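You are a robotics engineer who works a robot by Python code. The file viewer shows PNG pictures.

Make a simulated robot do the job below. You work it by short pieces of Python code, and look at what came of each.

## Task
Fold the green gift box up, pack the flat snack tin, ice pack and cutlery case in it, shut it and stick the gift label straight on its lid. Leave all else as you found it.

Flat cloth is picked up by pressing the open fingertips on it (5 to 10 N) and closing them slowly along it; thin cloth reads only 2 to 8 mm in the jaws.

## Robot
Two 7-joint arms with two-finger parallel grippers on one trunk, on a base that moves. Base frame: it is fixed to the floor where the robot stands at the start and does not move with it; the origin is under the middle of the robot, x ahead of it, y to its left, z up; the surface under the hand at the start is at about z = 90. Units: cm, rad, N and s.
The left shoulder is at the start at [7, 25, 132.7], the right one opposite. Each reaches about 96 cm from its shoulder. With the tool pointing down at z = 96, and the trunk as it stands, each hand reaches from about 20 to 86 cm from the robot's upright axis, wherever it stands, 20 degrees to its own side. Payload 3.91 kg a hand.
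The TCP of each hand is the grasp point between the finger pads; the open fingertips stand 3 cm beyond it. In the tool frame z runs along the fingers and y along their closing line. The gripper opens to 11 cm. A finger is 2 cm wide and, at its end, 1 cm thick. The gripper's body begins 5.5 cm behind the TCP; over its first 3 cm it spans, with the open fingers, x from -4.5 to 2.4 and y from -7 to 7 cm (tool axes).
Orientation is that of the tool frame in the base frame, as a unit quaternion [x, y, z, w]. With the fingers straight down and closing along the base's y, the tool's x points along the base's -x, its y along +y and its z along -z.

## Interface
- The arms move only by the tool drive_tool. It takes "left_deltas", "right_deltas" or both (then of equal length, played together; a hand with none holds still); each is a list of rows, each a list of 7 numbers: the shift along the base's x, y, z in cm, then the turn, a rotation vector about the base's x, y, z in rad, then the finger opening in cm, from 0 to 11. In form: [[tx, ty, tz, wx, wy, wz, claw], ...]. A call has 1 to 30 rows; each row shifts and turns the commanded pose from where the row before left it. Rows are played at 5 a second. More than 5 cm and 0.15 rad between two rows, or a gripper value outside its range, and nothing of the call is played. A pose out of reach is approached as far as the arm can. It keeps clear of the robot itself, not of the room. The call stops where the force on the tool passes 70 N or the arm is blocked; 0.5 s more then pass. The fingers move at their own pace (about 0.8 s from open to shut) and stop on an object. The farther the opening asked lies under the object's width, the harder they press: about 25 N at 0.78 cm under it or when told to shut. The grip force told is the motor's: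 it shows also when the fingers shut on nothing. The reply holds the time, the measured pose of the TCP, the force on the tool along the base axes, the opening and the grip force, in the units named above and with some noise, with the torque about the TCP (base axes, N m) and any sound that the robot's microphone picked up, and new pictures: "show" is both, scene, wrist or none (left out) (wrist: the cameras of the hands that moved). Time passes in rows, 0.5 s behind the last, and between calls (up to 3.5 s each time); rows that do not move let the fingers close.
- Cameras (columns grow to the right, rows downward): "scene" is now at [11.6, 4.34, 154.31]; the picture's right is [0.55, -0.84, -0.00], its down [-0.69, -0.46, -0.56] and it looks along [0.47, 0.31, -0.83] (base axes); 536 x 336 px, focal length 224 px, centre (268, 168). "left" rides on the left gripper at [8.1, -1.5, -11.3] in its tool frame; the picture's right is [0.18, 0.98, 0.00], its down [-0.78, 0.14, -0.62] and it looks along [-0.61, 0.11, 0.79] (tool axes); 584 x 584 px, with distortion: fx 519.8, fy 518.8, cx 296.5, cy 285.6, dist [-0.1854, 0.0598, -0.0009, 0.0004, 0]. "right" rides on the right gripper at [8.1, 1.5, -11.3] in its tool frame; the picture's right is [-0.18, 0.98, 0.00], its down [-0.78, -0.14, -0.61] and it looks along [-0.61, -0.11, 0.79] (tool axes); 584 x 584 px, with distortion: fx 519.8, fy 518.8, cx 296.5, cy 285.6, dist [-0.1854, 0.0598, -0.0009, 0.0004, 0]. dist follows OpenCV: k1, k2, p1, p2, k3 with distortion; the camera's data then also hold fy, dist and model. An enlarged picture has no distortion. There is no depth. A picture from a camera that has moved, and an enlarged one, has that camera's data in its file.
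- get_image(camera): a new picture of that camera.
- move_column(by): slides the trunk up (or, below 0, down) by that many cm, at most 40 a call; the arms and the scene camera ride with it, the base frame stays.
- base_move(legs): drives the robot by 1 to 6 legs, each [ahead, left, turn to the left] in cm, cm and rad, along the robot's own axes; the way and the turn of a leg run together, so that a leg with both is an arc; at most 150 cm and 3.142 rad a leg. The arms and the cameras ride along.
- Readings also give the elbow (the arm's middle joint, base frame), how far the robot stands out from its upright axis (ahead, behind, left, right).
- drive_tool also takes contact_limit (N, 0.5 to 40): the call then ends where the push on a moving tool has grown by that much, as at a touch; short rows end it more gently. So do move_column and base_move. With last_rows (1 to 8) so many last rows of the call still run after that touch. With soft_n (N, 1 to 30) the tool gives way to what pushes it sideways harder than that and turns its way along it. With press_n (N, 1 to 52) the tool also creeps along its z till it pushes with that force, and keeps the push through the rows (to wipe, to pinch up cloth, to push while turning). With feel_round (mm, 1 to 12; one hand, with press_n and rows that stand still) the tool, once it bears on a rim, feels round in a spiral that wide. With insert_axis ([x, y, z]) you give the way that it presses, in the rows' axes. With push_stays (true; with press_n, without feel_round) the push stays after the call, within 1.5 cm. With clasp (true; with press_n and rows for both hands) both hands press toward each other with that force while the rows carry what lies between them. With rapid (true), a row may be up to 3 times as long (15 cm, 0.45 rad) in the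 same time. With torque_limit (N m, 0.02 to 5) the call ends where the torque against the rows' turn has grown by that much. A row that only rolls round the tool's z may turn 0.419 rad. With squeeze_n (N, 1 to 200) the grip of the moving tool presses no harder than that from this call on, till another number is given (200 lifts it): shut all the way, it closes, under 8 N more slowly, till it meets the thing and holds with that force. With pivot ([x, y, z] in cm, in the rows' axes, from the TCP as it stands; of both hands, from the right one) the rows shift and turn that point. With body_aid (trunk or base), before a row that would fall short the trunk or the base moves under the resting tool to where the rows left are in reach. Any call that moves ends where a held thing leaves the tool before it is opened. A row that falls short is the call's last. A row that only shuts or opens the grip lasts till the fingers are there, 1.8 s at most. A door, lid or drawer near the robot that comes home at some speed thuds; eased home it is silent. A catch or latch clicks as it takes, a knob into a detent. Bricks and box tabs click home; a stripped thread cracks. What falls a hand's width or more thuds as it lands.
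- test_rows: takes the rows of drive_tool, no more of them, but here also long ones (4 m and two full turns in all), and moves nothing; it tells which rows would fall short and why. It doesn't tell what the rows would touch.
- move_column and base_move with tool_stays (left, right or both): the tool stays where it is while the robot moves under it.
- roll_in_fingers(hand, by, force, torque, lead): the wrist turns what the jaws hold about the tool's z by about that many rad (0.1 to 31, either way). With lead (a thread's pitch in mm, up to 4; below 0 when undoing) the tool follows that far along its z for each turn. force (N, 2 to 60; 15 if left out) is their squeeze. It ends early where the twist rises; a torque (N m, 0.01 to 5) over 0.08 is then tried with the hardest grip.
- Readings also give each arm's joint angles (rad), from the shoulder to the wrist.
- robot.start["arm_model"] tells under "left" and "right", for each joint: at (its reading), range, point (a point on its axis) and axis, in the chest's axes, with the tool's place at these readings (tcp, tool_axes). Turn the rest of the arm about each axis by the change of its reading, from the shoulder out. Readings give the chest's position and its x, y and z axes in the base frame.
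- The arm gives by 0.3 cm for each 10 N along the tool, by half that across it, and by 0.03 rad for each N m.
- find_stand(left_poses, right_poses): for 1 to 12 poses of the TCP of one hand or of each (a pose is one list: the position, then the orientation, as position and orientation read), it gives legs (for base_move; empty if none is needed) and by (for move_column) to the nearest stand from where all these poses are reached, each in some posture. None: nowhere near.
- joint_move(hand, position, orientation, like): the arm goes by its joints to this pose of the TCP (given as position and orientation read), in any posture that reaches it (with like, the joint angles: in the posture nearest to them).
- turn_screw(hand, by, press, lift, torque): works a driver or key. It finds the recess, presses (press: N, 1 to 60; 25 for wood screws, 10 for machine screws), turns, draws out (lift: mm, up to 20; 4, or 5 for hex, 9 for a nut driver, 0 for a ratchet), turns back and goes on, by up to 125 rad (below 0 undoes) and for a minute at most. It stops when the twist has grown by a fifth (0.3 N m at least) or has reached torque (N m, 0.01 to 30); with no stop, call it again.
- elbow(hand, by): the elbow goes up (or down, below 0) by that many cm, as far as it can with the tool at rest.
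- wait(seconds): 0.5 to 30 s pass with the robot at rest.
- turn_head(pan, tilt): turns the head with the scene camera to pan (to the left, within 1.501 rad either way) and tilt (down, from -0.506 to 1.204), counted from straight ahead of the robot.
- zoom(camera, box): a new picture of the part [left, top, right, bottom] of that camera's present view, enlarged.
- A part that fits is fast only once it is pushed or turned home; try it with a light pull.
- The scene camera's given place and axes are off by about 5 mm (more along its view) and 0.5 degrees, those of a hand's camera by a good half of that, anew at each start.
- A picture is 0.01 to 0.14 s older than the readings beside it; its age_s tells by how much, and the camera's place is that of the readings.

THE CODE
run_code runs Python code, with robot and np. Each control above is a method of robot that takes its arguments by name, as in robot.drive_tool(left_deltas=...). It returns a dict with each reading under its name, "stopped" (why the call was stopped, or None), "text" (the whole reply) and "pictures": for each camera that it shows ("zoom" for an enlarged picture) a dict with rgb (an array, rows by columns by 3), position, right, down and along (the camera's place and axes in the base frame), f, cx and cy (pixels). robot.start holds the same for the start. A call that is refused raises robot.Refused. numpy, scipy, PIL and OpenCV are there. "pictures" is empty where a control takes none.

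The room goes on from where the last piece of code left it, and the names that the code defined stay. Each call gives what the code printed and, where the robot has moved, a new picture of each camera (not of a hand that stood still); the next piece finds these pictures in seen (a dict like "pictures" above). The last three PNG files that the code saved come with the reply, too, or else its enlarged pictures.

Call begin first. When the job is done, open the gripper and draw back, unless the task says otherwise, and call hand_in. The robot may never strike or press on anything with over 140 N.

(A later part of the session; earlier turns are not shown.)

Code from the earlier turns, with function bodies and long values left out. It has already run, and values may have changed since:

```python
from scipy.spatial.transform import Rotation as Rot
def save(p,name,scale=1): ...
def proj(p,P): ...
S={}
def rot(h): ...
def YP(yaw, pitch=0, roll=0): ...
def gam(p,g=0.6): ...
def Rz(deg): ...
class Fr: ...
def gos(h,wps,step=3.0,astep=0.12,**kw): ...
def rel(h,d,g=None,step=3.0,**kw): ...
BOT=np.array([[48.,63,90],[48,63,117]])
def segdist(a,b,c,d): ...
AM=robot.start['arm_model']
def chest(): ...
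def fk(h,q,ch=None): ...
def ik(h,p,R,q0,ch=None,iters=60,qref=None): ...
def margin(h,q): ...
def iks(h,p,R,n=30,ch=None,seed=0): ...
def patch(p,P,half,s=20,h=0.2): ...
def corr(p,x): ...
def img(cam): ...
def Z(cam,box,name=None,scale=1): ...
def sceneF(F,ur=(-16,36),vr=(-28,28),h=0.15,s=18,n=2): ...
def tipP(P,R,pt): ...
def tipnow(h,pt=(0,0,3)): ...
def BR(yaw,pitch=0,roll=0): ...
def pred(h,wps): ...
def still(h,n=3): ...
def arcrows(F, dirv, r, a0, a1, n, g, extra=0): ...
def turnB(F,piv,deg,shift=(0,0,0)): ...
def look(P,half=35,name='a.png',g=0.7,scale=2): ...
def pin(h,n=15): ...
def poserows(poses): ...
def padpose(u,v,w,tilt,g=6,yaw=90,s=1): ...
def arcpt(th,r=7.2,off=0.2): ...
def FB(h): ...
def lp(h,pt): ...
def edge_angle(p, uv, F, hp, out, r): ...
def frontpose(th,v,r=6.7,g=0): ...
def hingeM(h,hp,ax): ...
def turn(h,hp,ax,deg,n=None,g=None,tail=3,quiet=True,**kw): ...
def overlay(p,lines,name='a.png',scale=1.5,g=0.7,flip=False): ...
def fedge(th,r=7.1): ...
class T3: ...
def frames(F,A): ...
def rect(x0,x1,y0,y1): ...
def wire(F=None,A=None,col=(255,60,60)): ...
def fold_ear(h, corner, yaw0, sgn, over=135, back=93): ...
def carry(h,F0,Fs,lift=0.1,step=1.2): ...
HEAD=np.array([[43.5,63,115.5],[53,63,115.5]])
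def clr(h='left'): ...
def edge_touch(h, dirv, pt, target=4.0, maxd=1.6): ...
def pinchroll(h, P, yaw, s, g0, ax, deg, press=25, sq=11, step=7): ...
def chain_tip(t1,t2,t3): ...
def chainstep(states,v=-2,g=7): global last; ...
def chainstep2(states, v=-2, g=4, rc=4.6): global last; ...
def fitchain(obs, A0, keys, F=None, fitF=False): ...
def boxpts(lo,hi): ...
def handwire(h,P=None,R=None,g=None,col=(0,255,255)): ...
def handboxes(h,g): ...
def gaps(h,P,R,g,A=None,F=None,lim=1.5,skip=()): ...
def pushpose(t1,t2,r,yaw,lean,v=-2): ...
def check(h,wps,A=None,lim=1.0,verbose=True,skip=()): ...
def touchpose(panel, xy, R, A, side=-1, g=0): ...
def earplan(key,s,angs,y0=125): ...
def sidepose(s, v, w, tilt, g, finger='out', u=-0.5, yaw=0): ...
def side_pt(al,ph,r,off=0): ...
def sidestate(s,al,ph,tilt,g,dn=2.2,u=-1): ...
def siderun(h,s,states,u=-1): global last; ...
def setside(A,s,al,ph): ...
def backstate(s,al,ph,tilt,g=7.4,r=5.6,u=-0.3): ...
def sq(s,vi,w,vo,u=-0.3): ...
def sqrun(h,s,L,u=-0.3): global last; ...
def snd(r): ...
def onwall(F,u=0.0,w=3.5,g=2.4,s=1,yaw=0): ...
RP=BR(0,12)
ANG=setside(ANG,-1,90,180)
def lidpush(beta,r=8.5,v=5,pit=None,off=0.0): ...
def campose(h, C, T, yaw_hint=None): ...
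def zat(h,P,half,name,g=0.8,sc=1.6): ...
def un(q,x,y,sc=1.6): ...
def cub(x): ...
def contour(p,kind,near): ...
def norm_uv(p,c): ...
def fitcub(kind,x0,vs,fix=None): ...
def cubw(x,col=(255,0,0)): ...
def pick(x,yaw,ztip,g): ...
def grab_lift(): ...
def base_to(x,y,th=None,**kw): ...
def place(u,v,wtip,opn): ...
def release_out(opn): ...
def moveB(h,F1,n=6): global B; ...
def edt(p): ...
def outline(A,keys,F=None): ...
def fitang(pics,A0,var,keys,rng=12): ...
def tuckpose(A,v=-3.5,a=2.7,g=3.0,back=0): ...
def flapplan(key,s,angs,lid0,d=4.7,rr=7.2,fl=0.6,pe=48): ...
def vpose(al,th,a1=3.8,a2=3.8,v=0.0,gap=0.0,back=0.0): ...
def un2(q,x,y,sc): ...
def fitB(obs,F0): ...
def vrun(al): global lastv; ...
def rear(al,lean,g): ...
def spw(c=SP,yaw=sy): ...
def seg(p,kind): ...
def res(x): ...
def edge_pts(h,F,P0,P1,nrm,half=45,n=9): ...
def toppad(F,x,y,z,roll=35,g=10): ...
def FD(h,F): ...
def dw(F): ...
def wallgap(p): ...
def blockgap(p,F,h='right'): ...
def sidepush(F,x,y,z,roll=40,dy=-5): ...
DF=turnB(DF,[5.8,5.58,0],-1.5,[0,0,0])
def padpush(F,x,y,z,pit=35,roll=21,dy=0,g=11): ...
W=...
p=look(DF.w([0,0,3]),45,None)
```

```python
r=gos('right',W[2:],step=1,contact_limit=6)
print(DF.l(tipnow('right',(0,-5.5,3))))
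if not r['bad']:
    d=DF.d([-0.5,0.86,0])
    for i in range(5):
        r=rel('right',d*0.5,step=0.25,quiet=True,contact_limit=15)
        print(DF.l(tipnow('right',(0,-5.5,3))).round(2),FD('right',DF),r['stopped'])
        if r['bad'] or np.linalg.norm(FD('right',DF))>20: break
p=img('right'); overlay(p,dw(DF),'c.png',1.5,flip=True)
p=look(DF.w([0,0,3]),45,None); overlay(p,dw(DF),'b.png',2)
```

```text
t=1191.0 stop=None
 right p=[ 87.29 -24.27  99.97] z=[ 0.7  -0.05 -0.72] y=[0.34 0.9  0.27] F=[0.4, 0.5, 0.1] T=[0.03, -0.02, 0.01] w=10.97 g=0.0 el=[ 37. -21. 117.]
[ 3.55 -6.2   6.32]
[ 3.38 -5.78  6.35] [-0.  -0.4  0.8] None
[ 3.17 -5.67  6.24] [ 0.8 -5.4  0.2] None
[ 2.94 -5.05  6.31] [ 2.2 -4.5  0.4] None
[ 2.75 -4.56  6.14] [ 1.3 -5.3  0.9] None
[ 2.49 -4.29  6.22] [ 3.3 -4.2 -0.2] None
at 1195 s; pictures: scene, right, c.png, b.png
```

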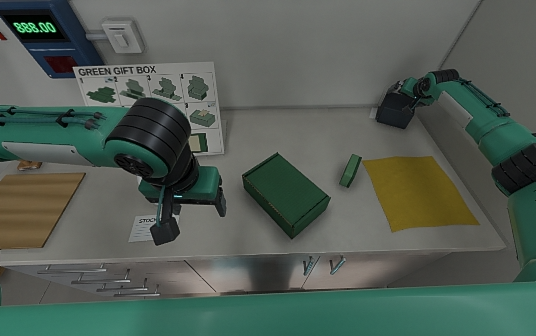

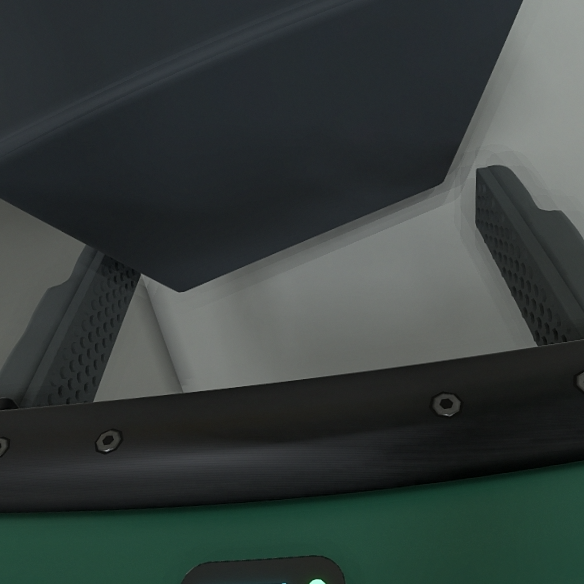

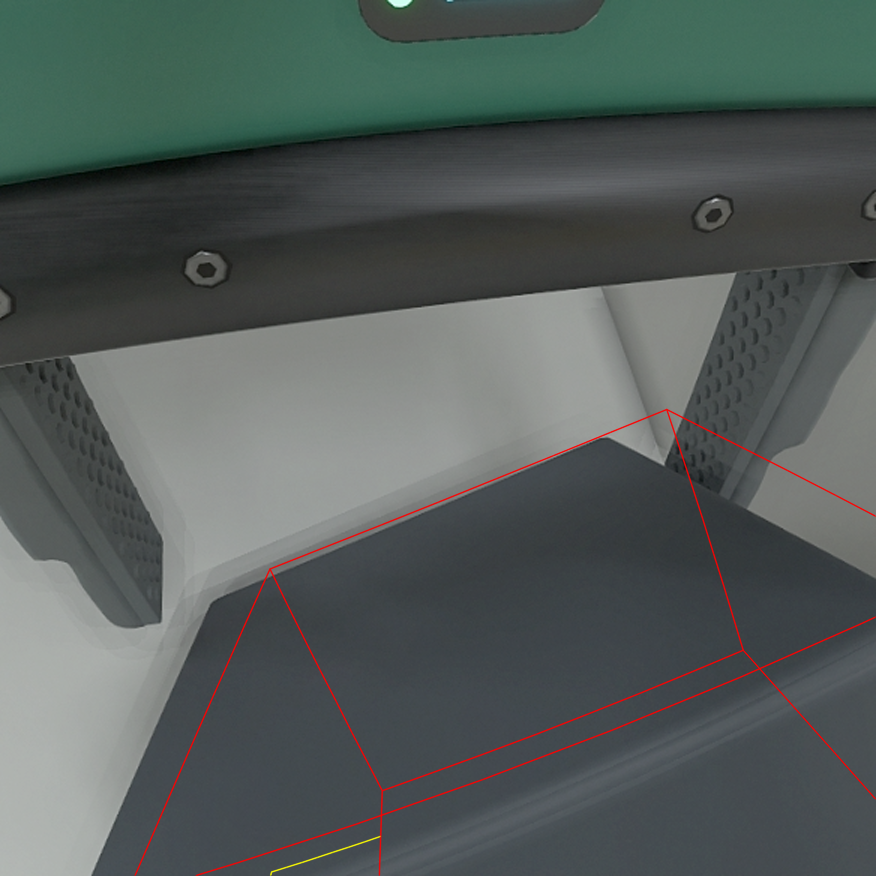

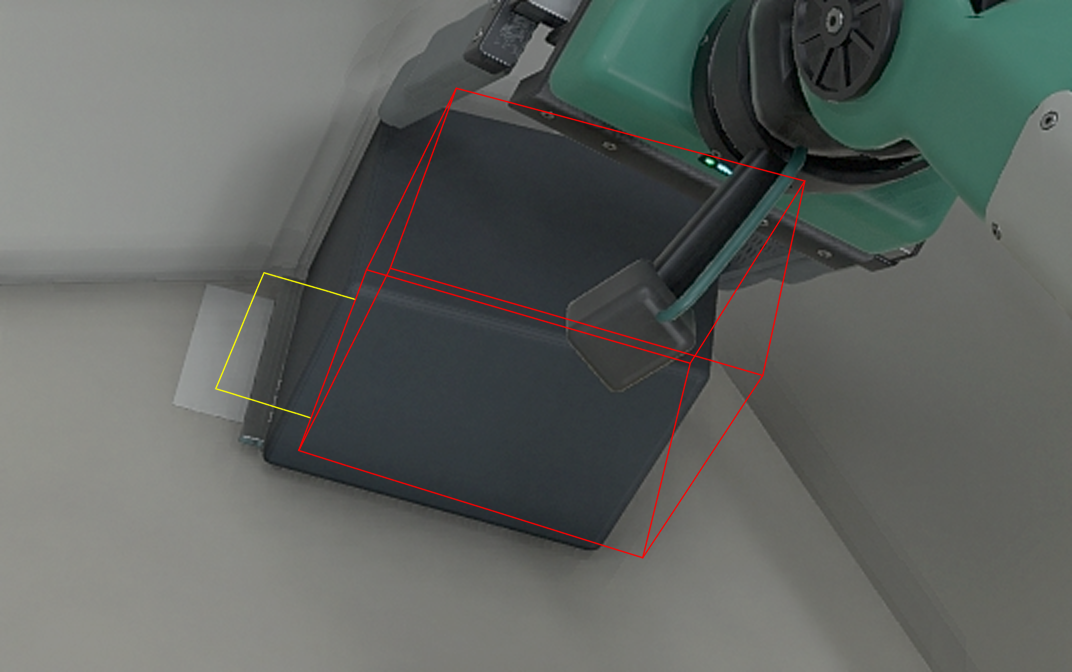

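```python
from scipy.optimize import least_squares
from scipy.ndimage import map_coordinates, gaussian_filter
HX,HY,HZ=5.81,5.58,7.6
def blk_edges(F,C):
    # silhouette edges of the block seen from C: list of (P0,P1)
    faces={('x',1):[1,0,0],('x',-1):[-1,0,0],('y',1):[0,1,0],('y',-1):[0,-1,0],('z',1):[0,0,1],('z',-1):[0,0,-1]}
    c=F.l(C)-np.array([0,0,HZ/2]); H=np.array([HX,HY,HZ/2]); vis={}
    for k,n in faces.items(): n=np.array(n); vis[k]=np.dot(c-n*H,n)>0
    E=[]; ax='xyz'
    for i in range(3):
        for j in range(i+1,3):
            k=3-i-j
            for si in(1,-1):
                for sj in (1,-1):
                    if vis[(ax[i],si)]!=vis[(ax[j],sj)]:
                        if (i,si,j,sj)==(1,1,2,-1): continue
                        a=np.zeros(3); a[i]=si*(H[i]-0.07); a[j]=sj*(H[j]-0.07); b=a.copy(); a[k]=-H[k]+0.6; b[k]=H[k]-0.6
                        E.append((a+[0,0,HZ/2],b+[0,0,HZ/2]))
    return E
def fitD(ps,F0,rng=(1.5,0.6,0.25),verbose=True):
    F=F0
    G=[gaussian_filter(p['rgb'].astype(float).mean(2),0.8) for p in ps]
    RGB=[p['rgb'].astype(float) for p in ps]
    for R_ in rng:
        obs=[]
        for p,g,rgb in zip(ps,G,RGB):
            C=np.array(p['position']); cen=proj(p,F.w([0,0,HZ/2]))[0]
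            for a,b in blk_edges(F,C):
                for t in np.linspace(0,1,14):
                    L=a+(b-a)*t; P=F.w(L); uv=proj(p,P)[0]; uv2=proj(p,F.w(L+(b-a)*0.01))[0]; d=uv2-uv; d/=np.linalg.norm(d); n=np.array([-d[1],d[0]])
                    if n@(uv-cen)<0:n=-n
                    k=p['f']/np.linalg.norm(P-C); s=np.arange(-R_*k,R_*k,0.5); q=uv+s[:,None]*n
                    if (q<6).any() or (q[:,0]>g.shape[1]-7).any() or (q[:,1]>g.shape[0]-7).any(): continue
                    v=map_coordinates(g,[q[:,1],q[:,0]],order=1); dv=np.gradient(v); i=np.argmax(dv)
                    if i<1 or i>len(s)-2: continue
                    ci=rgb[int((q[i]-n*5)[1]),int((q[i]-n*5)[0])]; co=rgb[int((q[i]+n*5)[1]),int((q[i]+n*5)[0])]
                    if dv[i]>1.2 and ci[2]>ci[0]+2 and ci.mean()<62 and co.mean()>ci.mean()+22 and abs(co[1]-co[0])<14: obs.append((p,L,q[i],n,k))
        def res(x):
            f=Fr(*x); return np.array([(proj(p,f.w(L))[0]-q)@n/k for p,L,q,n,k in obs])
        o=least_squares(res,[F.o[0],F.o[1],F.deg],loss='soft_l1',f_scale=0.08); F=Fr(*o.x)
    if verbose: print('fitD',o.x.round(2),'n',len(obs),'med',np.median(np.abs(o.fun)).round(3))
    return F
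def seeD(F0,name='b.png',half=45):
    p=look(F0.w([0,0,3]),half,None); F=fitD([p],F0); overlay(p,dw(F),name,2); return F
DF=seeD(Fr(86.6,-20.8,-23))
p=img('right'); F2=fitD([p],DF); overlay(p,dw(F2),'c.png',1.5,flip=True)
```

```text
fitD [ 86.91 -20.27 -22.58] n 36 med 0.021
fitD [ 87.4  -21.01 -22.26] n 35 med 0.007
at 1195 s; pictures: b.png, c.png
```

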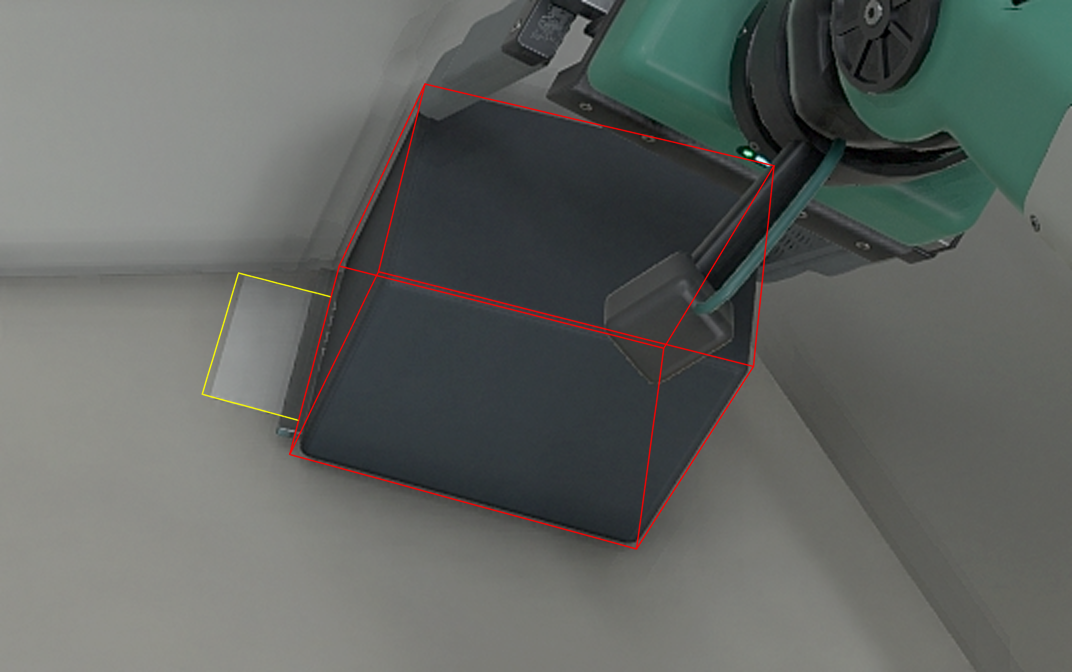

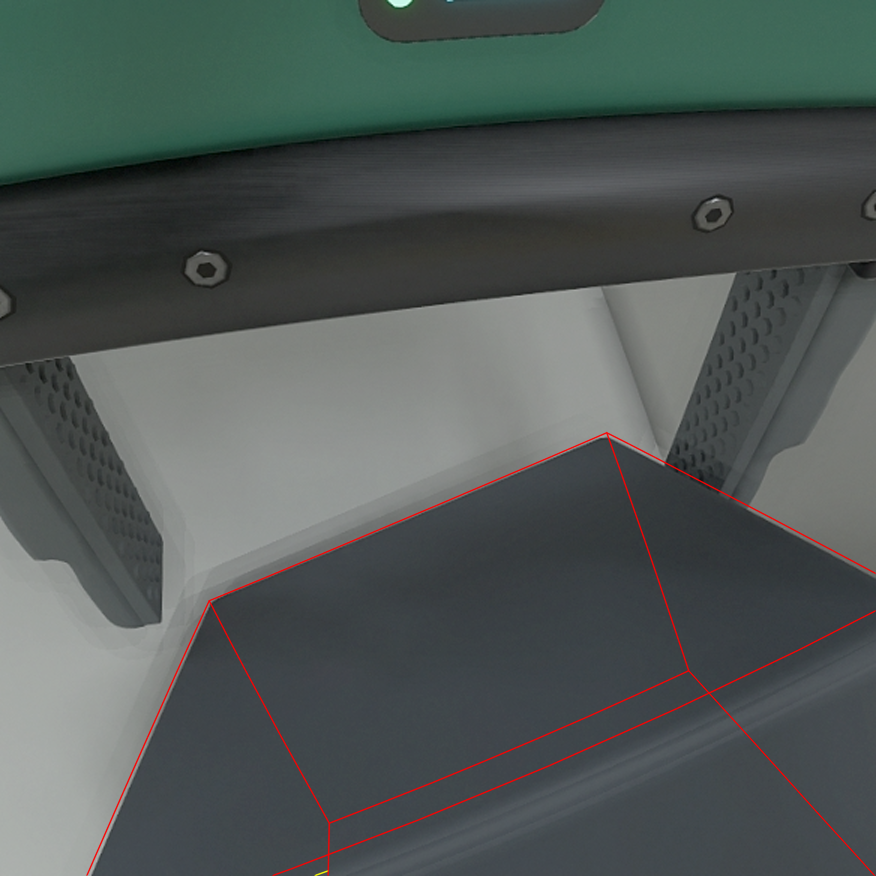

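```python
DF=F2
def wall_of(F):
    Q=np.array([F.w(x) for x in ([HX,HY,0],[HX,-HY,0],[3.81,8.85,0],[-HX,-HY,0])])
    return ((93.4-0.07*(Q[:,1]+4.7))-Q[:,0]).round(1)
def pushstep(d,dyaw=0,L=1.5):
    global DF
    t=tipnow('right',(0,-5.5,3)); t[2]=96.2
    R=Rz(dyaw)*RP[0]; RP[0]=R
    w=(tipP(t+DF.d(d)/np.linalg.norm(d)*(L+0.15),R,(0,-5.5,3)),R,11)
    wg=wallgap(w); e=check('right',[w],verbose=False)
    if min(wg)<0.8 or e[0]>0.3 or e[1]<-29: print('no',wg,e); return False
    r=gos('right',[w],step=0.5,quiet=True,contact_limit=12)
    o=DF.o+DF.d(d)/np.linalg.norm(d)*L
    DF=fitD([img('right')],Fr(o[0],o[1],DF.deg+2),verbose=False)
    print(DF.o[:2].round(2),round(DF.deg,1),'tip',DF.l(tipnow('right',(0,-5.5,3))).round(1),FD('right',DF),'wall',wall_of(DF),wg,'el %.0f'%e[1],r['stopped'])
    return not r['bad']
RP=[YP(-26.4-8,40,21)]
for i in range(4):
    if not pushstep([-0.4,0.9,0],3): break
p=img('right'); overlay(p,dw(DF),'c.png',1.5,flip=True)
p=look(DF.w([0,0,3]),45,None); overlay(p,dw(DF),'b.png',2)
```

```text
[ 87.65 -19.37] -21.4 tip [ 1.8 -5.8  6.1] [ 3.1 -5.4  0.4] wall [-0.9  3.9 -0.5 14.4] (4.6, 2.6) el -21 None
[ 87.65 -17.64] -20.3 tip [ 1.6 -5.6  6.2] [ 2.1 -3.9 -1.7] wall [-1.   3.6 -0.5 14.3] (6.2, 3.2) el -21 None
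[ 87.36 -16.2 ] -19.9 tip [ 1.8 -5.8  6.1] [ 2.4 -7.5  2.7] wall [-0.8  3.8 -0.2 14.4] (7.9, 3.8) el -22 None
[ 86.97 -14.21] -18.9 tip [ 2.  -5.7  6.4] [ 1.2 -3.7 -0.5] wall [-0.5  3.9  0.1 14.6] (8.8, 4.3) el -22 None
at 1200 s; pictures: scene, right, c.png, b.png
```

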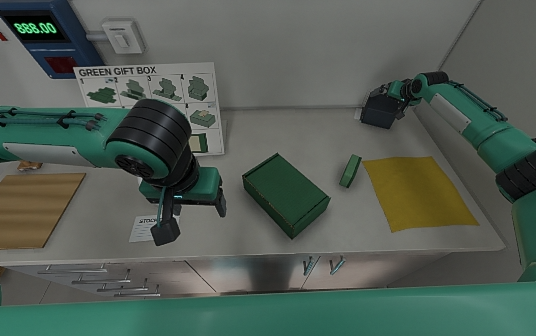

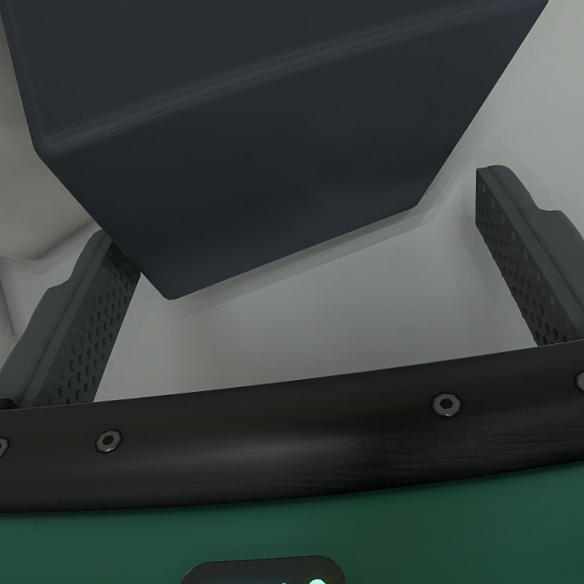

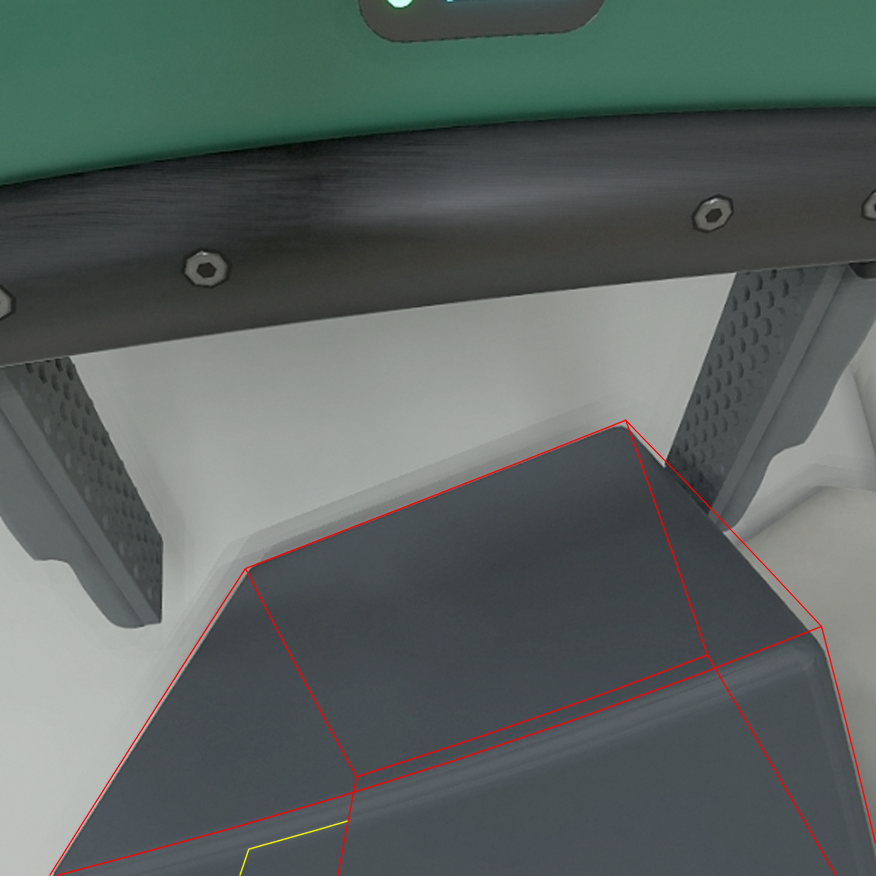

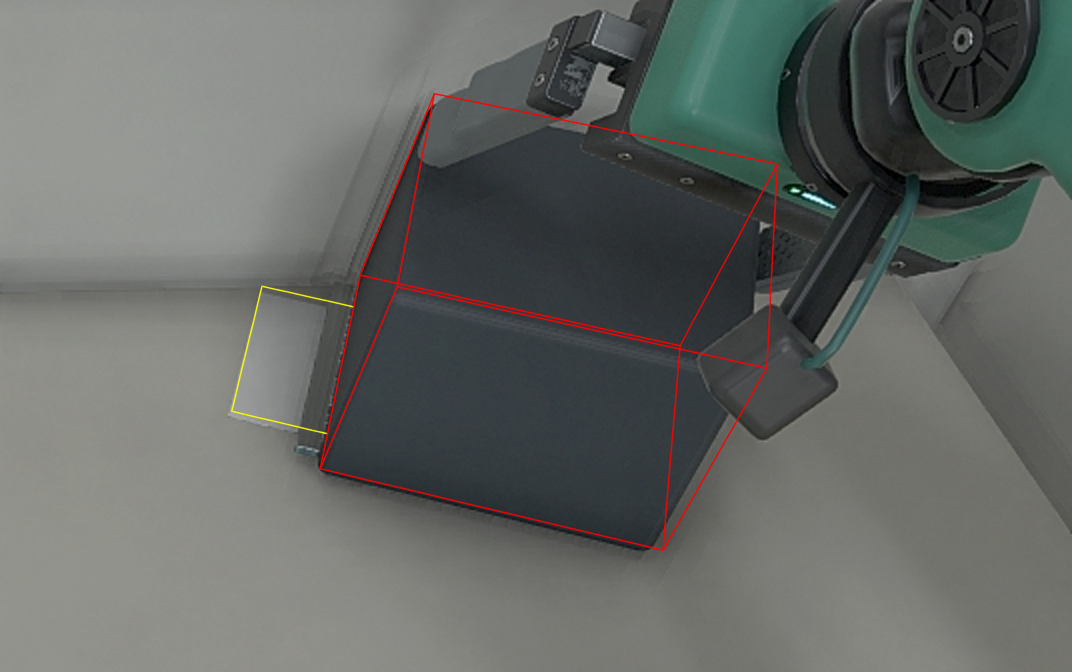

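```python
RP=[YP(DF.deg-6,40,21)]
def pp(x,y,z): return (tipP(DF.w([x,y,z]),RP[0],(0,-5.5,3)),RP[0],11)
W=[pp(2,-6.5,6.2),pp(4.2,-6.5,6.2),pp(4.2,-5.9,6.2)]
for w in W: print(wallgap(w),blockgap(w,DF))
r=gos('right',W,step=1,contact_limit=6,quiet=True)
for i in range(5):
    if not pushstep([-0.3,0.95,0],3): break
p=img('right'); overlay(p,dw(DF),'c.png',1.5,flip=True)
p=look(DF.w([0,0,3]),45,None); overlay(p,dw(DF),'b.png',2)
```

```text
(8.6, 4.1) {'tip1': 1.1, 'tip-1': 0.9}
(7.8, 2.1) {'tip1': 1.0, 'tip-1': 0.9}
(8.3, 1.8) {'tip1': 1.0, 'tip-1': 0.3, 'fin-1': 1.0}
[ 86.48 -13.33] -11.7 tip [ 3.8 -5.6  6.3] [ 1.2 -4.   0. ] wall [ 0.4  3.4  1.4 14.7] (9.8, 2.2) el -19 None
[ 86.1  -12.11] -5.6 tip [ 3.6 -5.7  6.1] [ 2.6 -6.6  0.9] wall [ 1.1  3.   2.6 14.5] (11.0, 2.9) el -20 None
[ 86.06 -10.61] -1.8 tip [ 2.9 -5.8  6.3] [ 1.9 -4.2 -0.1] wall [ 1.4  2.5  3.1 14.1] (12.0, 3.5) el -20 None
[85.17 -9.13] 4.0 tip [ 2.6 -5.8  6.3] [ 1.3 -5.1  1.2] wall [ 2.7  2.7  4.7 14.4] (12.9, 4.5) el -20 None
[84.63 -7.96] 10.0 tip [ 2.3 -5.7  6.1] [ 2.6 -5.1  0.6] wall [ 3.8  2.6  6.1 14.2] (13.9, 5.7) el -20 None
at 1209 s; pictures: scene, right, c.png, b.png
```

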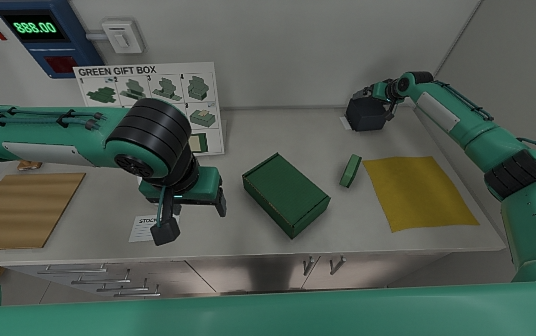

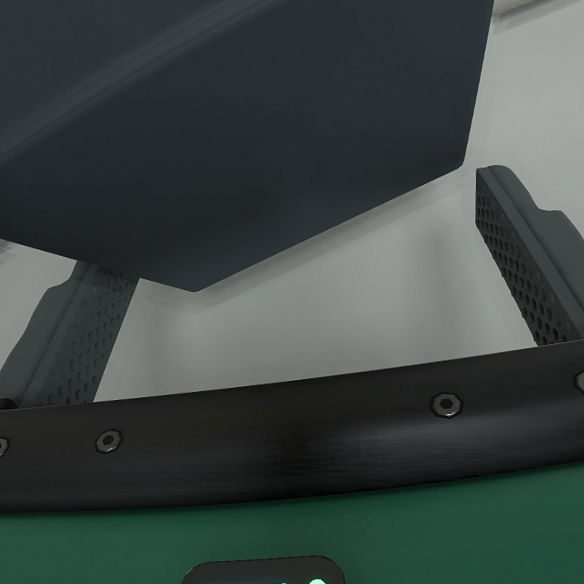

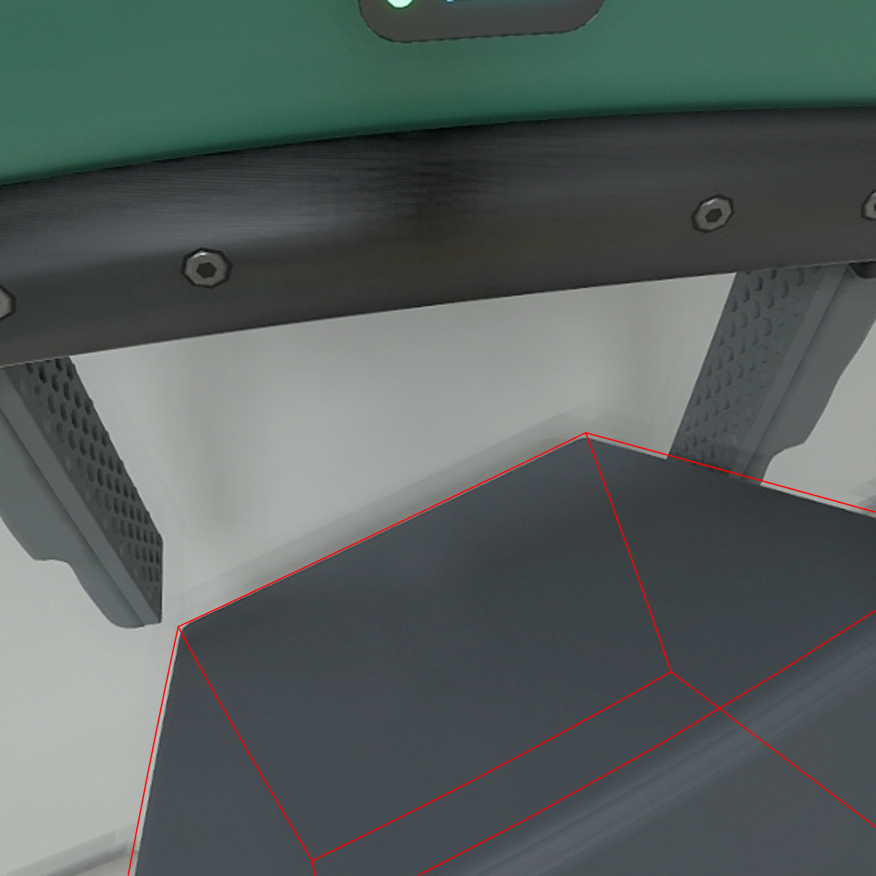

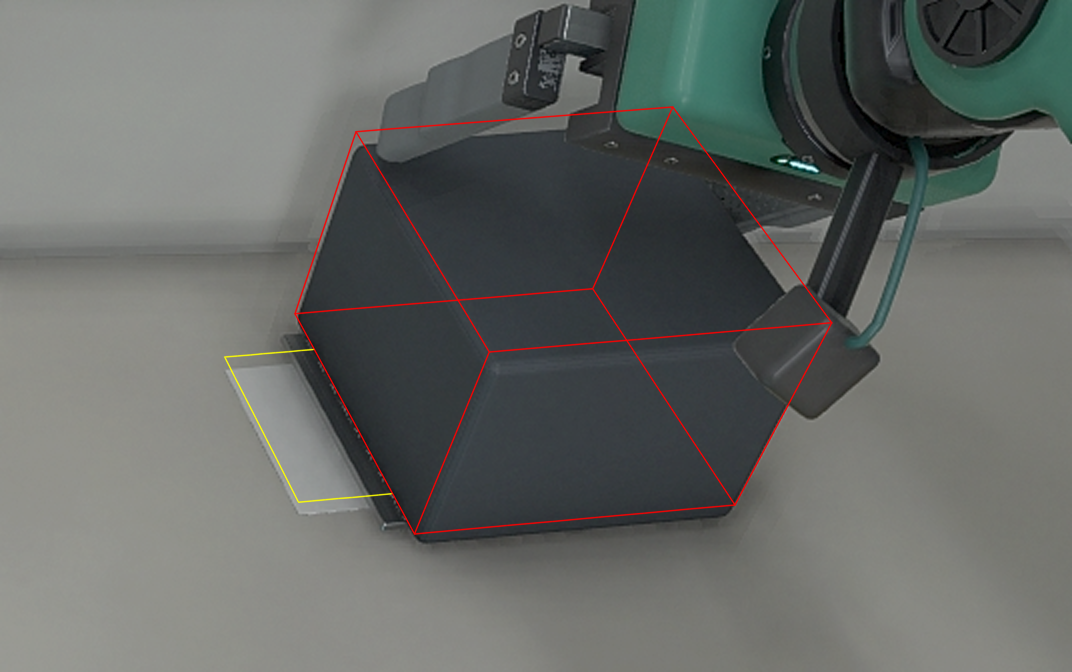

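```python
print(ANG)
def Rx(d): return Rot.from_euler('x',d,degrees=True)
def blockpose(F,phi,lift=0.0,shift=(0,0,0)):
    # centre and rotation of the block turned phi about x', lowest edge 'lift' over the counter
    a=np.radians(phi); hc=HY*abs(np.sin(a))+HZ/2*abs(np.cos(a))
    return F.w(np.array([0,0,hc+lift])+shift),F.R*Rx(phi)
def clasp_pose(C,Rb,s,phi0=50,tilt=32,g=4,off=(0,0),gap=0):
    # s=+1: +x' face.  fingertip's leading edge touches the face
    Rl=Rx(-phi0)*YP(0 if s<0 else 180,tilt)
    pt=np.array([-1,0,3.0])
    P=C+Rb.apply([s*(HX+gap),off[0],off[1]]); R=Rb*Rl
    return (P-R.apply(pt),R,g)
def chest_at(x,y,th,z=128): 
    return (np.array([x+0.55,y,z]),Rz(np.degrees(th)).as_matrix())
c=chest(); print(c)
```

```text
{'front': 90, 'back': 89.5, 'lid': 92, 'tuck': 88, 'fl': 90, 'fr': 90, 'bl': 90, 'br': 90, 'dl': 98, 'dr': 91, 'sl': 90, 'sr': 90, 'sl1': 90.0, 'sl2': 90.0, 'sr1': 90.0, 'sr2': 90.0}
(array([ -2.21,  26.91, 127.86]), array([[ 1.  , -0.08,  0.  ],
       [ 0.08,  1.  , -0.  ],
       [-0.  ,  0.  ,  1.  ]]))
at 1209 s; pictures: none, as the robot has not moved
```

```python
rngs=np.random.default_rng(0)
def ikbest(h,p,R,ch,n=6):
    best=None; rg=np.array(AM[h]['range'])
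    for i in range(n):
        q0=np.array(S[h+'_joint angles']) if i==0 else np.array(AM[h]['at'])+rngs.normal(0,0.6,7)
        q,e,pts=ik(h,p,R,q0,ch); m=np.minimum(q-rg[:,0],rg[:,1]-q).min()
        sc=e*3-min(m,0.4)
        if best is None or sc<best[0]: best=(sc,q,e,pts,m)
    return best[1:]
SPC=np.array([55,3.4,93.3])
def spgap(h,P,R,g):
    Q=np.array([SPC+Rz(-26).apply([a,b,c]) for a in np.linspace(-4.4,4.4,5) for b in(-1.6,1.6) for c in (-3,0,3.25)]); Q=R.inv().apply(Q-P); m=9
    for n,(lo,hi) in handboxes(h,g).items():
        q=np.maximum(np.array(lo)-Q,Q-np.array(hi)); m=min(m,np.linalg.norm(np.maximum(q,0),axis=1).min())
    return round(float(m),1)
def evalclasp(F,bx,by,th,phi0,tilt,z=128):
    ch=chest_at(bx,by,th,z); out=[]
    sL=1 if F.d([1,0,0])[1]>0 else -1
    for h,s in(('left',sL),('right',-sL)):
        q=None; E=0; G={}; ey=[]; sg=9; bm=99
        for phi in (45,30,15,0,15,30,45,60,75,90):
            C,Rb=blockpose(F,phi,0.0 if phi in(0,90) else 1); P,R,g=clasp_pose(C,Rb,s,phi0,tilt)
            if q is None: q,e,pts,m=ikbest(h,P,R,ch)
            else: q,e,pts=ik(h,P,R,q,ch)
            E=max(E,e); ey.append(pts[3]); bm=min(bm,segdist(pts[3],pts[5],*BOT),segdist(pts[3],pts[5],*HEAD))
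            if phi in(0,90):
                for k,v in gaps(h,P,R,g,lim=2).items(): G[k]=min(G.get(k,9),v)
                sg=min(sg,spgap(h,P,R,g))
        ey=np.array(ey); out.append('%s err %.1f ely %.0f..%.0f elz %.0f bot %.0f sp %.0f %s'%(h[0],E,ey[:,1].min(),ey[:,1].max(),ey[:,2].min(),bm,sg,G))
    print(F.o[:2],F.deg,(bx,by),phi0,tilt,' | '.join(out))
for F in (Fr(72,12,90),Fr(70,14,90),Fr(72,12,75),Fr(72,12,60)):
    for by in (12,20):
        for phi0 in (50,60):
            evalclasp(F,0,by,0.07,phi0,32)
```

```text
[72. 12.] 90 (0, 12) 50 32 l err 4.1 ely 33..58 elz 111 bot 8 sp 9 {'house/back': 1.1, 'wrist/back': 1.7, 'house/lid': 1.5, 'wrist/lid': 1.9, 'house/bl': 1.1, 'wrist/bl': 1.9, 'house/dl': 1.7, 'house/sl': 0.9, 'wrist/sl': 1.5, 'house/sl2': 1.5, 'wrist/sl2': 2.0, 'tip-1/table': 0.8, 'fin-1/table': 1.8} | r err 0.2 ely -32..-9 elz 102 bot 70 sp 1 {'tip1/table': 0.8, 'fin1/table': 1.8}
[72. 12.] 90 (0, 12) 60 32 l err 1.1 ely 36..51 elz 97 bot 19 sp 9 {'house/back': 0.8, 'wrist/back': -0.7, 'wrist/lid': -0.5, 'house/bl': 0.8, 'wrist/bl': -0.4, 'wrist/dl': -0.4, 'house/sl': 0.6, 'wrist/sl': -0.8, 'house/sl2': 1.3, 'wrist/sl2': -0.5, 'tip-1/table': 0.7, 'fin-1/table': 1.3, 'rail/table': 1.1, 'house/table': 1.8} | r err 0.0 ely -33..-18 elz 100 bot 70 sp 0 {'tip1/table': 0.7, 'fin1/table': 1.3, 'rail/table': 1.1, 'house/table': 1.8}
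[72. 12.] 90 (0, 20) 50 32 l err 6.3 ely 38..53 elz 98 bot 17 sp 9 {'house/back': 1.1, 'wrist/back': 1.7, 'house/lid': 1.5, 'wrist/lid': 1.9, 'house/bl': 1.1, 'wrist/bl': 1.9, 'house/dl': 1.7, 'house/sl': 0.9, 'wrist/sl': 1.5, 'house/sl2': 1.5, 'wrist/sl2': 2.0, 'tip-1/table': 0.8, 'fin-1/table': 1.8} | r err 0.0 ely -33..-7 elz 119 bot 70 sp 1 {'tip1/table': 0.8, 'fin1/table': 1.8}
[72. 12.] 90 (0, 20) 60 32 l err 2.1 ely 37..61 elz 108 bot 4 sp 9 {'house/back': 0.8, 'wrist/back': -0.7, 'wrist/lid': -0.5, 'house/bl': 0.8, 'wrist/bl': -0.4, 'wrist/dl': -0.4, 'house/sl': 0.6, 'wrist/sl': -0.8, 'house/sl2': 1.3, 'wrist/sl2': -0.5, 'tip-1/table': 0.7, 'fin-1/table': 1.3, 'rail/table': 1.1, 'house/table': 1.8} | r err 0.0 ely -33..-16 elz 112 bot 70 sp 0 {'tip1/table': 0.7, 'fin1/table': 1.3, 'rail/table': 1.1, 'house/table': 1.8}
[70. 14.] 90 (0, 12) 50 32 l err 1.9 ely 34..61 elz 115 bot 8 sp 9 {'rail/back': 1.8, 'house/back': -1.1, 'wrist/back': 0.9, 'house/lid': -0.5, 'wrist/lid': 0.9, 'rail/bl': 1.8, 'house/bl': -1.2, 'wrist/bl': 1.1, 'house/dl': -0.6, 'wrist/dl': 0.9, 'rail/sl': 1.6, 'house/sl': -1.3, 'wrist/sl': 0.6, 'house/sl2': -0.8, 'wrist/sl2': 0.9, 'tip-1/table': 0.8, 'fin-1/table': 1.8} | r err 0.0 ely -29..-13 elz 98 bot 68 sp 0 {'tip1/table': 0.8, 'fin1/table': 1.8}
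[70. 14.] 90 (0, 12) 60 32 l err 0.0 ely 39..53 elz 96 bot 18 sp 9 {'rail/back': 1.9, 'house/back': -1.4, 'xbox/back': 1.4, 'wrist/back': -0.2, 'house/lid': -0.1, 'xbox/lid': 1.5, 'wrist/lid': -1.1, 'rail/bl': 1.9, 'house/bl': -1.4, 'xbox/bl': 1.5, 'wrist/bl': -0.9, 'house/dl': -0.4, 'xbox/dl': 1.7, 'wrist/dl': -1.0, 'rail/sl': 1.6, 'house/sl': -1.6, 'xbox/sl': 1.3, 'wrist/sl': -1.2, 'house/sl2': -1.0, 'xbox/sl2': 1.7, 'wrist/sl2': -1.1, 'tip-1/table': 0.7, 'fin-1/table': 1.3, 'rail/table': 1.1, 'house/table': 1.8} | r err 0.0 ely -35..-21 elz 105 bot 68 sp 0 {'tip1/table': 0.7, 'fin1/table': 1.3, 'rail/table': 1.1, 'house/table': 1.8}
[70. 14.] 90 (0, 20) 50 32 l err 2.8 ely 38..63 elz 110 bot 4 sp 9 {'rail/back': 1.8, 'house/back': -1.1, 'wrist/back': 0.9, 'house/lid': -0.5, 'wrist/lid': 0.9, 'rail/bl': 1.8, 'house/bl': -1.2, 'wrist/bl': 1.1, 'house/dl': -0.6, 'wrist/dl': 0.9, 'rail/sl': 1.6, 'house/sl': -1.3, 'wrist/sl': 0.6, 'house/sl2': -0.8, 'wrist/sl2': 0.9, 'tip-1/table': 0.8, 'fin-1/table': 1.8} | r err 0.0 ely -32..-13 elz 110 bot 68 sp 0 {'tip1/table': 0.8, 'fin1/table': 1.8}
[70. 14.] 90 (0, 20) 60 32 l err 0.0 ely 43..64 elz 108 bot 4 sp 9 {'rail/back': 1.9, 'house/back': -1.4, 'xbox/back': 1.4, 'wrist/back': -0.2, 'house/lid': -0.1, 'xbox/lid': 1.5, 'wrist/lid': -1.1, 'rail/bl': 1.9, 'house/bl': -1.4, 'xbox/bl': 1.5, 'wrist/bl': -0.9, 'house/dl': -0.4, 'xbox/dl': 1.7, 'wrist/dl': -1.0, 'rail/sl': 1.6, 'house/sl': -1.6, 'xbox/sl': 1.3, 'wrist/sl': -1.2, 'house/sl2': -1.0, 'xbox/sl2': 1.7, 'wrist/sl2': -1.1, 'tip-1/table': 0.7, 'fin-1/table': 1.3, 'rail/table': 1.1, 'house/table': 1.8} | r err 0.0 ely -30..-16 elz 102 bot 68 sp 0 {'tip1/table': 0.7, 'fin1/table': 1.3, 'rail/table': 1.1, 'house/table': 1.8}
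[72. 12.] 75 (0, 12) 50 32 l err 9.5 ely 32..57 elz 110 bot 10 sp 9 {'tip-1/table': 0.8, 'fin-1/table': 1.8} | r err 0.0 ely -35..-24 elz 113 bot 65 sp 0 {'tip1/table': 0.8, 'fin1/table': 1.8}
[72. 12.] 75 (0, 12) 60 32 l err 6.6 ely 34..58 elz 109 bot 9 sp 9 {'wrist/back': 1.9, 'wrist/bl': 1.9, 'wrist/sl': 1.6, 'tip-1/table': 0.7, 'fin-1/table': 1.3, 'rail/table': 1.1, 'house/table': 1.8} | r err 0.0 ely -35..-27 elz 112 bot 65 sp 0 {'tip1/table': 0.7, 'fin1/table': 1.3, 'rail/table': 1.1, 'house/table': 1.8}
[72. 12.] 75 (0, 20) 50 32 l err 11.4 ely 37..60 elz 110 bot 6 sp 9 {'tip-1/table': 0.8, 'fin-1/table': 1.8} | r err 0.0 ely -32..-20 elz 110 bot 65 sp 0 {'tip1/table': 0.8, 'fin1/table': 1.8}
[72. 12.] 75 (0, 20) 60 32 l err 7.4 ely 36..61 elz 109 bot 5 sp 9 {'wrist/back': 1.9, 'wrist/bl': 1.9, 'wrist/sl': 1.6, 'tip-1/table': 0.7, 'fin-1/table': 1.3, 'rail/table': 1.1, 'house/table': 1.8} | r err 0.0 ely -31..-22 elz 104 bot 65 sp 0 {'tip1/table': 0.7, 'fin1/table': 1.3, 'rail/table': 1.1, 'house/table': 1.8}
[72. 12.] 60 (0, 12) 50 32 l err 15.0 ely 30..52 elz 108 bot 13 sp 9 {'tip-1/table': 0.8, 'fin-1/table': 1.8} | r err 0.0 ely -34..-29 elz 111 bot 60 sp 0 {'tip1/table': 0.8, 'fin1/table': 1.8}
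[72. 12.] 60 (0, 12) 60 32 l err 11.3 ely 31..44 elz 98 bot 22 sp 9 {'tip-1/table': 0.7, 'fin-1/table': 1.3, 'rail/table': 1.1, 'house/table': 1.8} | r err 0.0 ely -34..-31 elz 111 bot 59 sp 0 {'tip1/table': 0.7, 'fin1/table': 1.3, 'rail/table': 1.1, 'house/table': 1.8}
[72. 12.] 60 (0, 20) 50 32 l err 16.9 ely 37..56 elz 109 bot 10 sp 9 {'tip-1/table': 0.8, 'fin-1/table': 1.8} | r err 0.0 ely -26..-20 elz 100 bot 60 sp 0 {'tip1/table': 0.8, 'fin1/table': 1.8}
[72. 12.] 60 (0, 20) 60 32 l err 12.2 ely 35..56 elz 106 bot 9 sp 9 {'tip-1/table': 0.7, 'fin-1/table': 1.3, 'rail/table': 1.1, 'house/table': 1.8} | r err 0.0 ely -27..-22 elz 100 bot 59 sp 0 {'tip1/table': 0.7, 'fin1/table': 1.3, 'rail/table': 1.1, 'house/table': 1.8}
at 1209 s; pictures: none, as the robot has not moved
```

```python
def steer(om,L=1.5,maxyaw=28):
    t=DF.l(tipnow('right',(0,-5.5,3))); r=np.array([t[0]+0.7,-5.58])
    angs=np.radians(np.arange(-24,25,2.)); v=np.c_[np.sin(angs),np.cos(angs)]
    w=2.7*(r[0]*v[:,1]-r[1]*v[:,0]); i=np.argmin(np.abs(w-om))
    yaw=np.degrees(np.arctan2(*(RP[0]*(YP(0,40,21).inv())).apply([1,0,0])[[1,0]]))
    dy=np.clip(min(DF.deg-6+om*L,maxyaw)-yaw,-4,6)
    return pushstep([v[i,0],v[i,1],0],dy,L)
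for i in range(6):
    if not steer(1.0): break
p=img('right'); overlay(p,dw(DF),'c.png',1.5,flip=True)
```

```text
[83.64 -6.68] 10.9 tip [ 2.  -5.7  6. ] [ 2.6 -5.7 -1. ] wall [ 4.8  3.4  7.2 15. ] (13.7, 6.1) el -21 None
[83.18 -5.11] 12.0 tip [ 1.5 -5.8  6.2] [ 1.4 -5.3 -2.1] wall [ 5.3  3.7  7.7 15.2] (13.7, 7.0) el -22 None
[81.46 -3.9 ] 13.5 tip [ 2.1 -5.7  6.4] [ 1.1 -3.5  0.4] wall [ 7.1  5.2  9.6 16.7] (13.6, 7.6) el -22 None
[80.9  -2.84] 14.7 tip [ 1.7 -5.7  6.3] [ 2.6 -8.1  2.9] wall [ 7.7  5.6 10.3 17. ] (14.5, 8.7) el -22 None
[80.01 -1.22] 15.2 tip [ 1.7 -5.8  6.1] [ 2.6 -5.5  1.1] wall [ 8.5  6.3 11.1 17.8] (15.4, 9.4) el -23 None
[79.26  0.27] 15.1 tip [ 1.4 -5.7  6. ] [ 1.7 -4.3 -0.1] wall [ 9.2  7.  11.8 18.4] (16.8, 10.1) el -23 None
at 1216 s; pictures: scene, right, c.png
```

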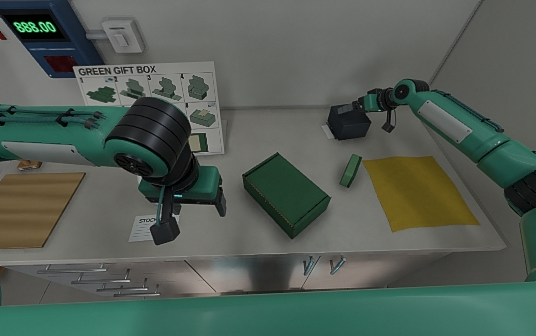

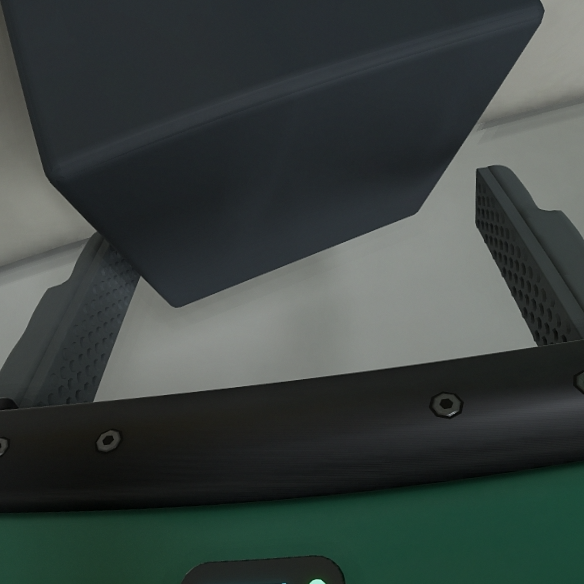

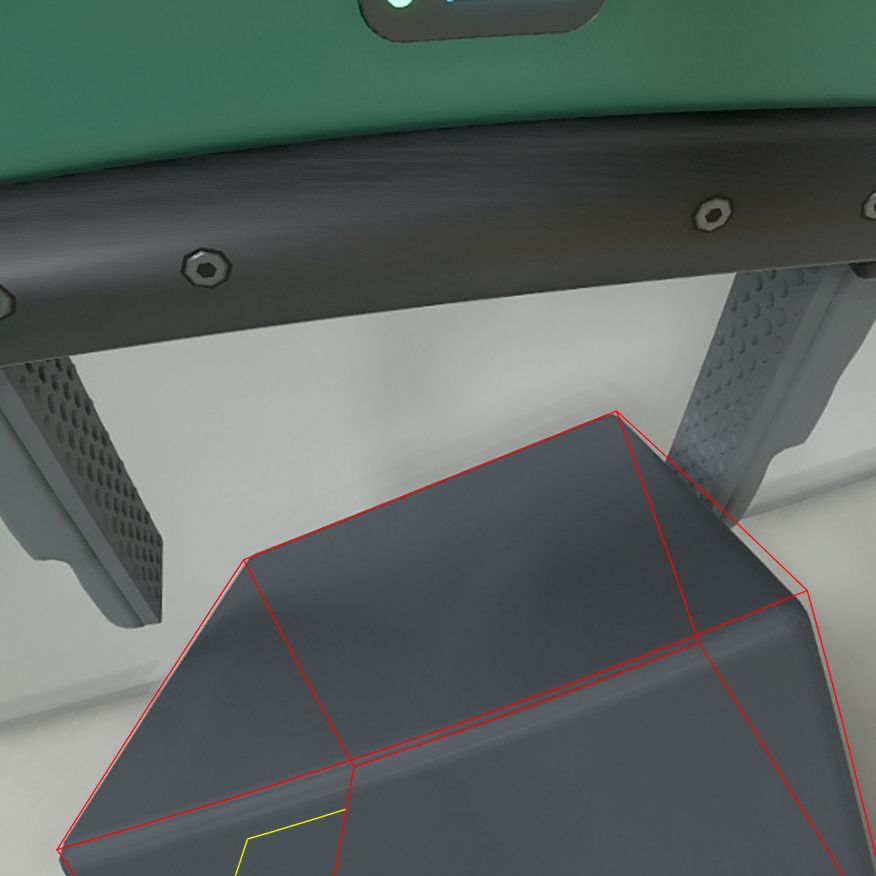

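```python
OFF=(2.0,1.0)
def traj(F,phi,sh,lift): return blockpose(F,phi,lift,np.array([0,sh*phi/90,0]))
def evalclasp(F,bx,by,th,phi0,tilt,sh=9,z=128,g=4):
    ch=chest_at(bx,by,th,z); out=[]
    for h,s in(('left',1),('right',-1)):
        q=None; E=0; G={}; ey=[]; sg=9; bm=99; Q=[]
        for phi in (45,30,15,0,15,30,45,60,75,90):
            C,Rb=traj(F,phi,sh,0.0 if phi in(0,90) else 0.6); P,R,g=clasp_pose(C,Rb,s,phi0,tilt,g,OFF)
            if q is None: q,e,pts,m=ikbest(h,P,R,ch,1)
            else: q,e,pts=ik(h,P,R,q,ch)
            E=max(E,e); ey.append(pts[3]); bm=min(bm,segdist(pts[3],pts[5],*BOT),segdist(pts[3],pts[5],*HEAD))
            if phi in(0,30,90):
                for k,v in gaps(h,P,R,g,lim=1.5).items(): G[k]=min(G.get(k,9),v)
                sg=min(sg,spgap(h,P,R,g))
            if phi in (0,90): Q.append(q.round(1))
        ey=np.array(ey); out.append('%s err %.1f ely %.0f..%.0f elz %.0f bot %.0f sp %.0f %s %s %s'%(h[0],E,ey[:,1].min(),ey[:,1].max(),ey[:,2].min(),bm,sg,G,Q[0],Q[1]))
    print(F.o[:2],F.deg,(bx,by),phi0,tilt,'\n   '+'\n   '.join(out))
for F in (Fr(78,9,92),Fr(78,12,92),Fr(78,9,100)):
    for by in (10,16):
        for phi0 in (62,):
            evalclasp(F,-0.5,by,0.07,phi0,30)
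```

```text
[78.  9.] 92 (-0.5, 10) 62 30 
   l err 0.0 ely 40..55 elz 109 bot 10 sp 9 {'wrist/back': 1.3, 'wrist/lid': 1.5, 'wrist/sl': 1.2} [ 1.   0.5 -1.4  1.5  0.3 -0.5 -0.4] [ 1.4  0.1 -1.6  0.6  2.1 -1.6 -1. ]
   r err 0.0 ely -37..-24 elz 107 bot 73 sp 4 {} [ 0.8  0.7 -1.1  1.6  0.5 -0.4 -0.7] [ 1.3  0.4 -1.4  0.8  2.  -1.6 -1. ]
[78.  9.] 92 (-0.5, 16) 62 30 
   l err 0.0 ely 40..56 elz 109 bot 8 sp 9 {'wrist/back': 1.3, 'wrist/lid': 1.5, 'wrist/sl': 1.2} [ 1.   0.4 -1.4  1.4  0.2 -0.5 -0.3] [ 1.4 -0.  -1.5  0.5  2.1 -1.6 -1. ]
   r err 0.0 ely -35..-22 elz 108 bot 73 sp 4 {} [ 0.8  0.8 -1.1  1.6  0.6 -0.4 -0.9] [ 1.3  0.4 -1.4  0.8  2.  -1.7 -1.1]
[78. 12.] 92 (-0.5, 10) 62 30 
   l err 0.0 ely 42..57 elz 109 bot 9 sp 9 {'wrist/back': 1.4, 'wrist/sl': 1.2} [ 1.   0.5 -1.3  1.5  0.3 -0.4 -0.5] [ 1.4  0.1 -1.6  0.6  2.2 -1.6 -1.1]
   r err 0.0 ely -35..-22 elz 107 bot 70 sp 3 {} [ 0.9  0.6 -1.2  1.5  0.4 -0.5 -0.6] [ 1.3  0.3 -1.4  0.8  2.  -1.6 -1. ]
[78. 12.] 92 (-0.5, 16) 62 30 
   l err 0.0 ely 43..58 elz 109 bot 6 sp 9 {'wrist/back': 1.4, 'wrist/sl': 1.2} [ 1.   0.4 -1.4  1.4  0.2 -0.5 -0.3] [ 1.4  0.  -1.5  0.5  2.1 -1.6 -1. ]
   r err 0.0 ely -33..-20 elz 107 bot 70 sp 3 {} [ 0.8  0.7 -1.1  1.6  0.5 -0.4 -0.8] [ 1.3  0.4 -1.4  0.8  2.  -1.7 -1. ]
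[78.  9.] 100 (-0.5, 10) 62 30 
   l err 0.0 ely 43..54 elz 110 bot 11 sp 9 {'wrist/back': 0.3, 'wrist/lid': 0.2, 'wrist/bl': 0.6, 'wrist/dl': 0.3, 'wrist/sl': 0.6, 'wrist/sl2': 0.4} [ 1.   0.5 -1.5  1.5  0.  -0.6 -0.1] [ 1.3  0.2 -1.5  0.8  2.1 -1.5 -0.8]
   r err 0.0 ely -37..-20 elz 108 bot 75 sp 7 {} [ 0.9  0.7 -1.1  1.5  1.  -0.3 -1.2] [ 1.3  0.3 -1.3  0.6  1.9 -1.8 -1.2]
[78.  9.] 100 (-0.5, 16) 62 30 
   l err 0.0 ely 45..55 elz 111 bot 8 sp 9 {'wrist/back': 0.3, 'wrist/lid': 0.2, 'wrist/bl': 0.6, 'wrist/dl': 0.3, 'wrist/sl': 0.6, 'wrist/sl2': 0.4} [ 1.1  0.3 -1.5  1.5  0.  -0.7  0. ] [ 1.3  0.1 -1.5  0.7  2.1 -1.4 -0.8]
   r err 0.0 ely -34..-18 elz 109 bot 75 sp 7 {} [ 0.8  0.8 -1.1  1.5  1.3 -0.3 -1.5] [ 1.3  0.3 -1.3  0.6  1.8 -1.8 -1.2]
at 1216 s; pictures: none, as the robot has not moved
```

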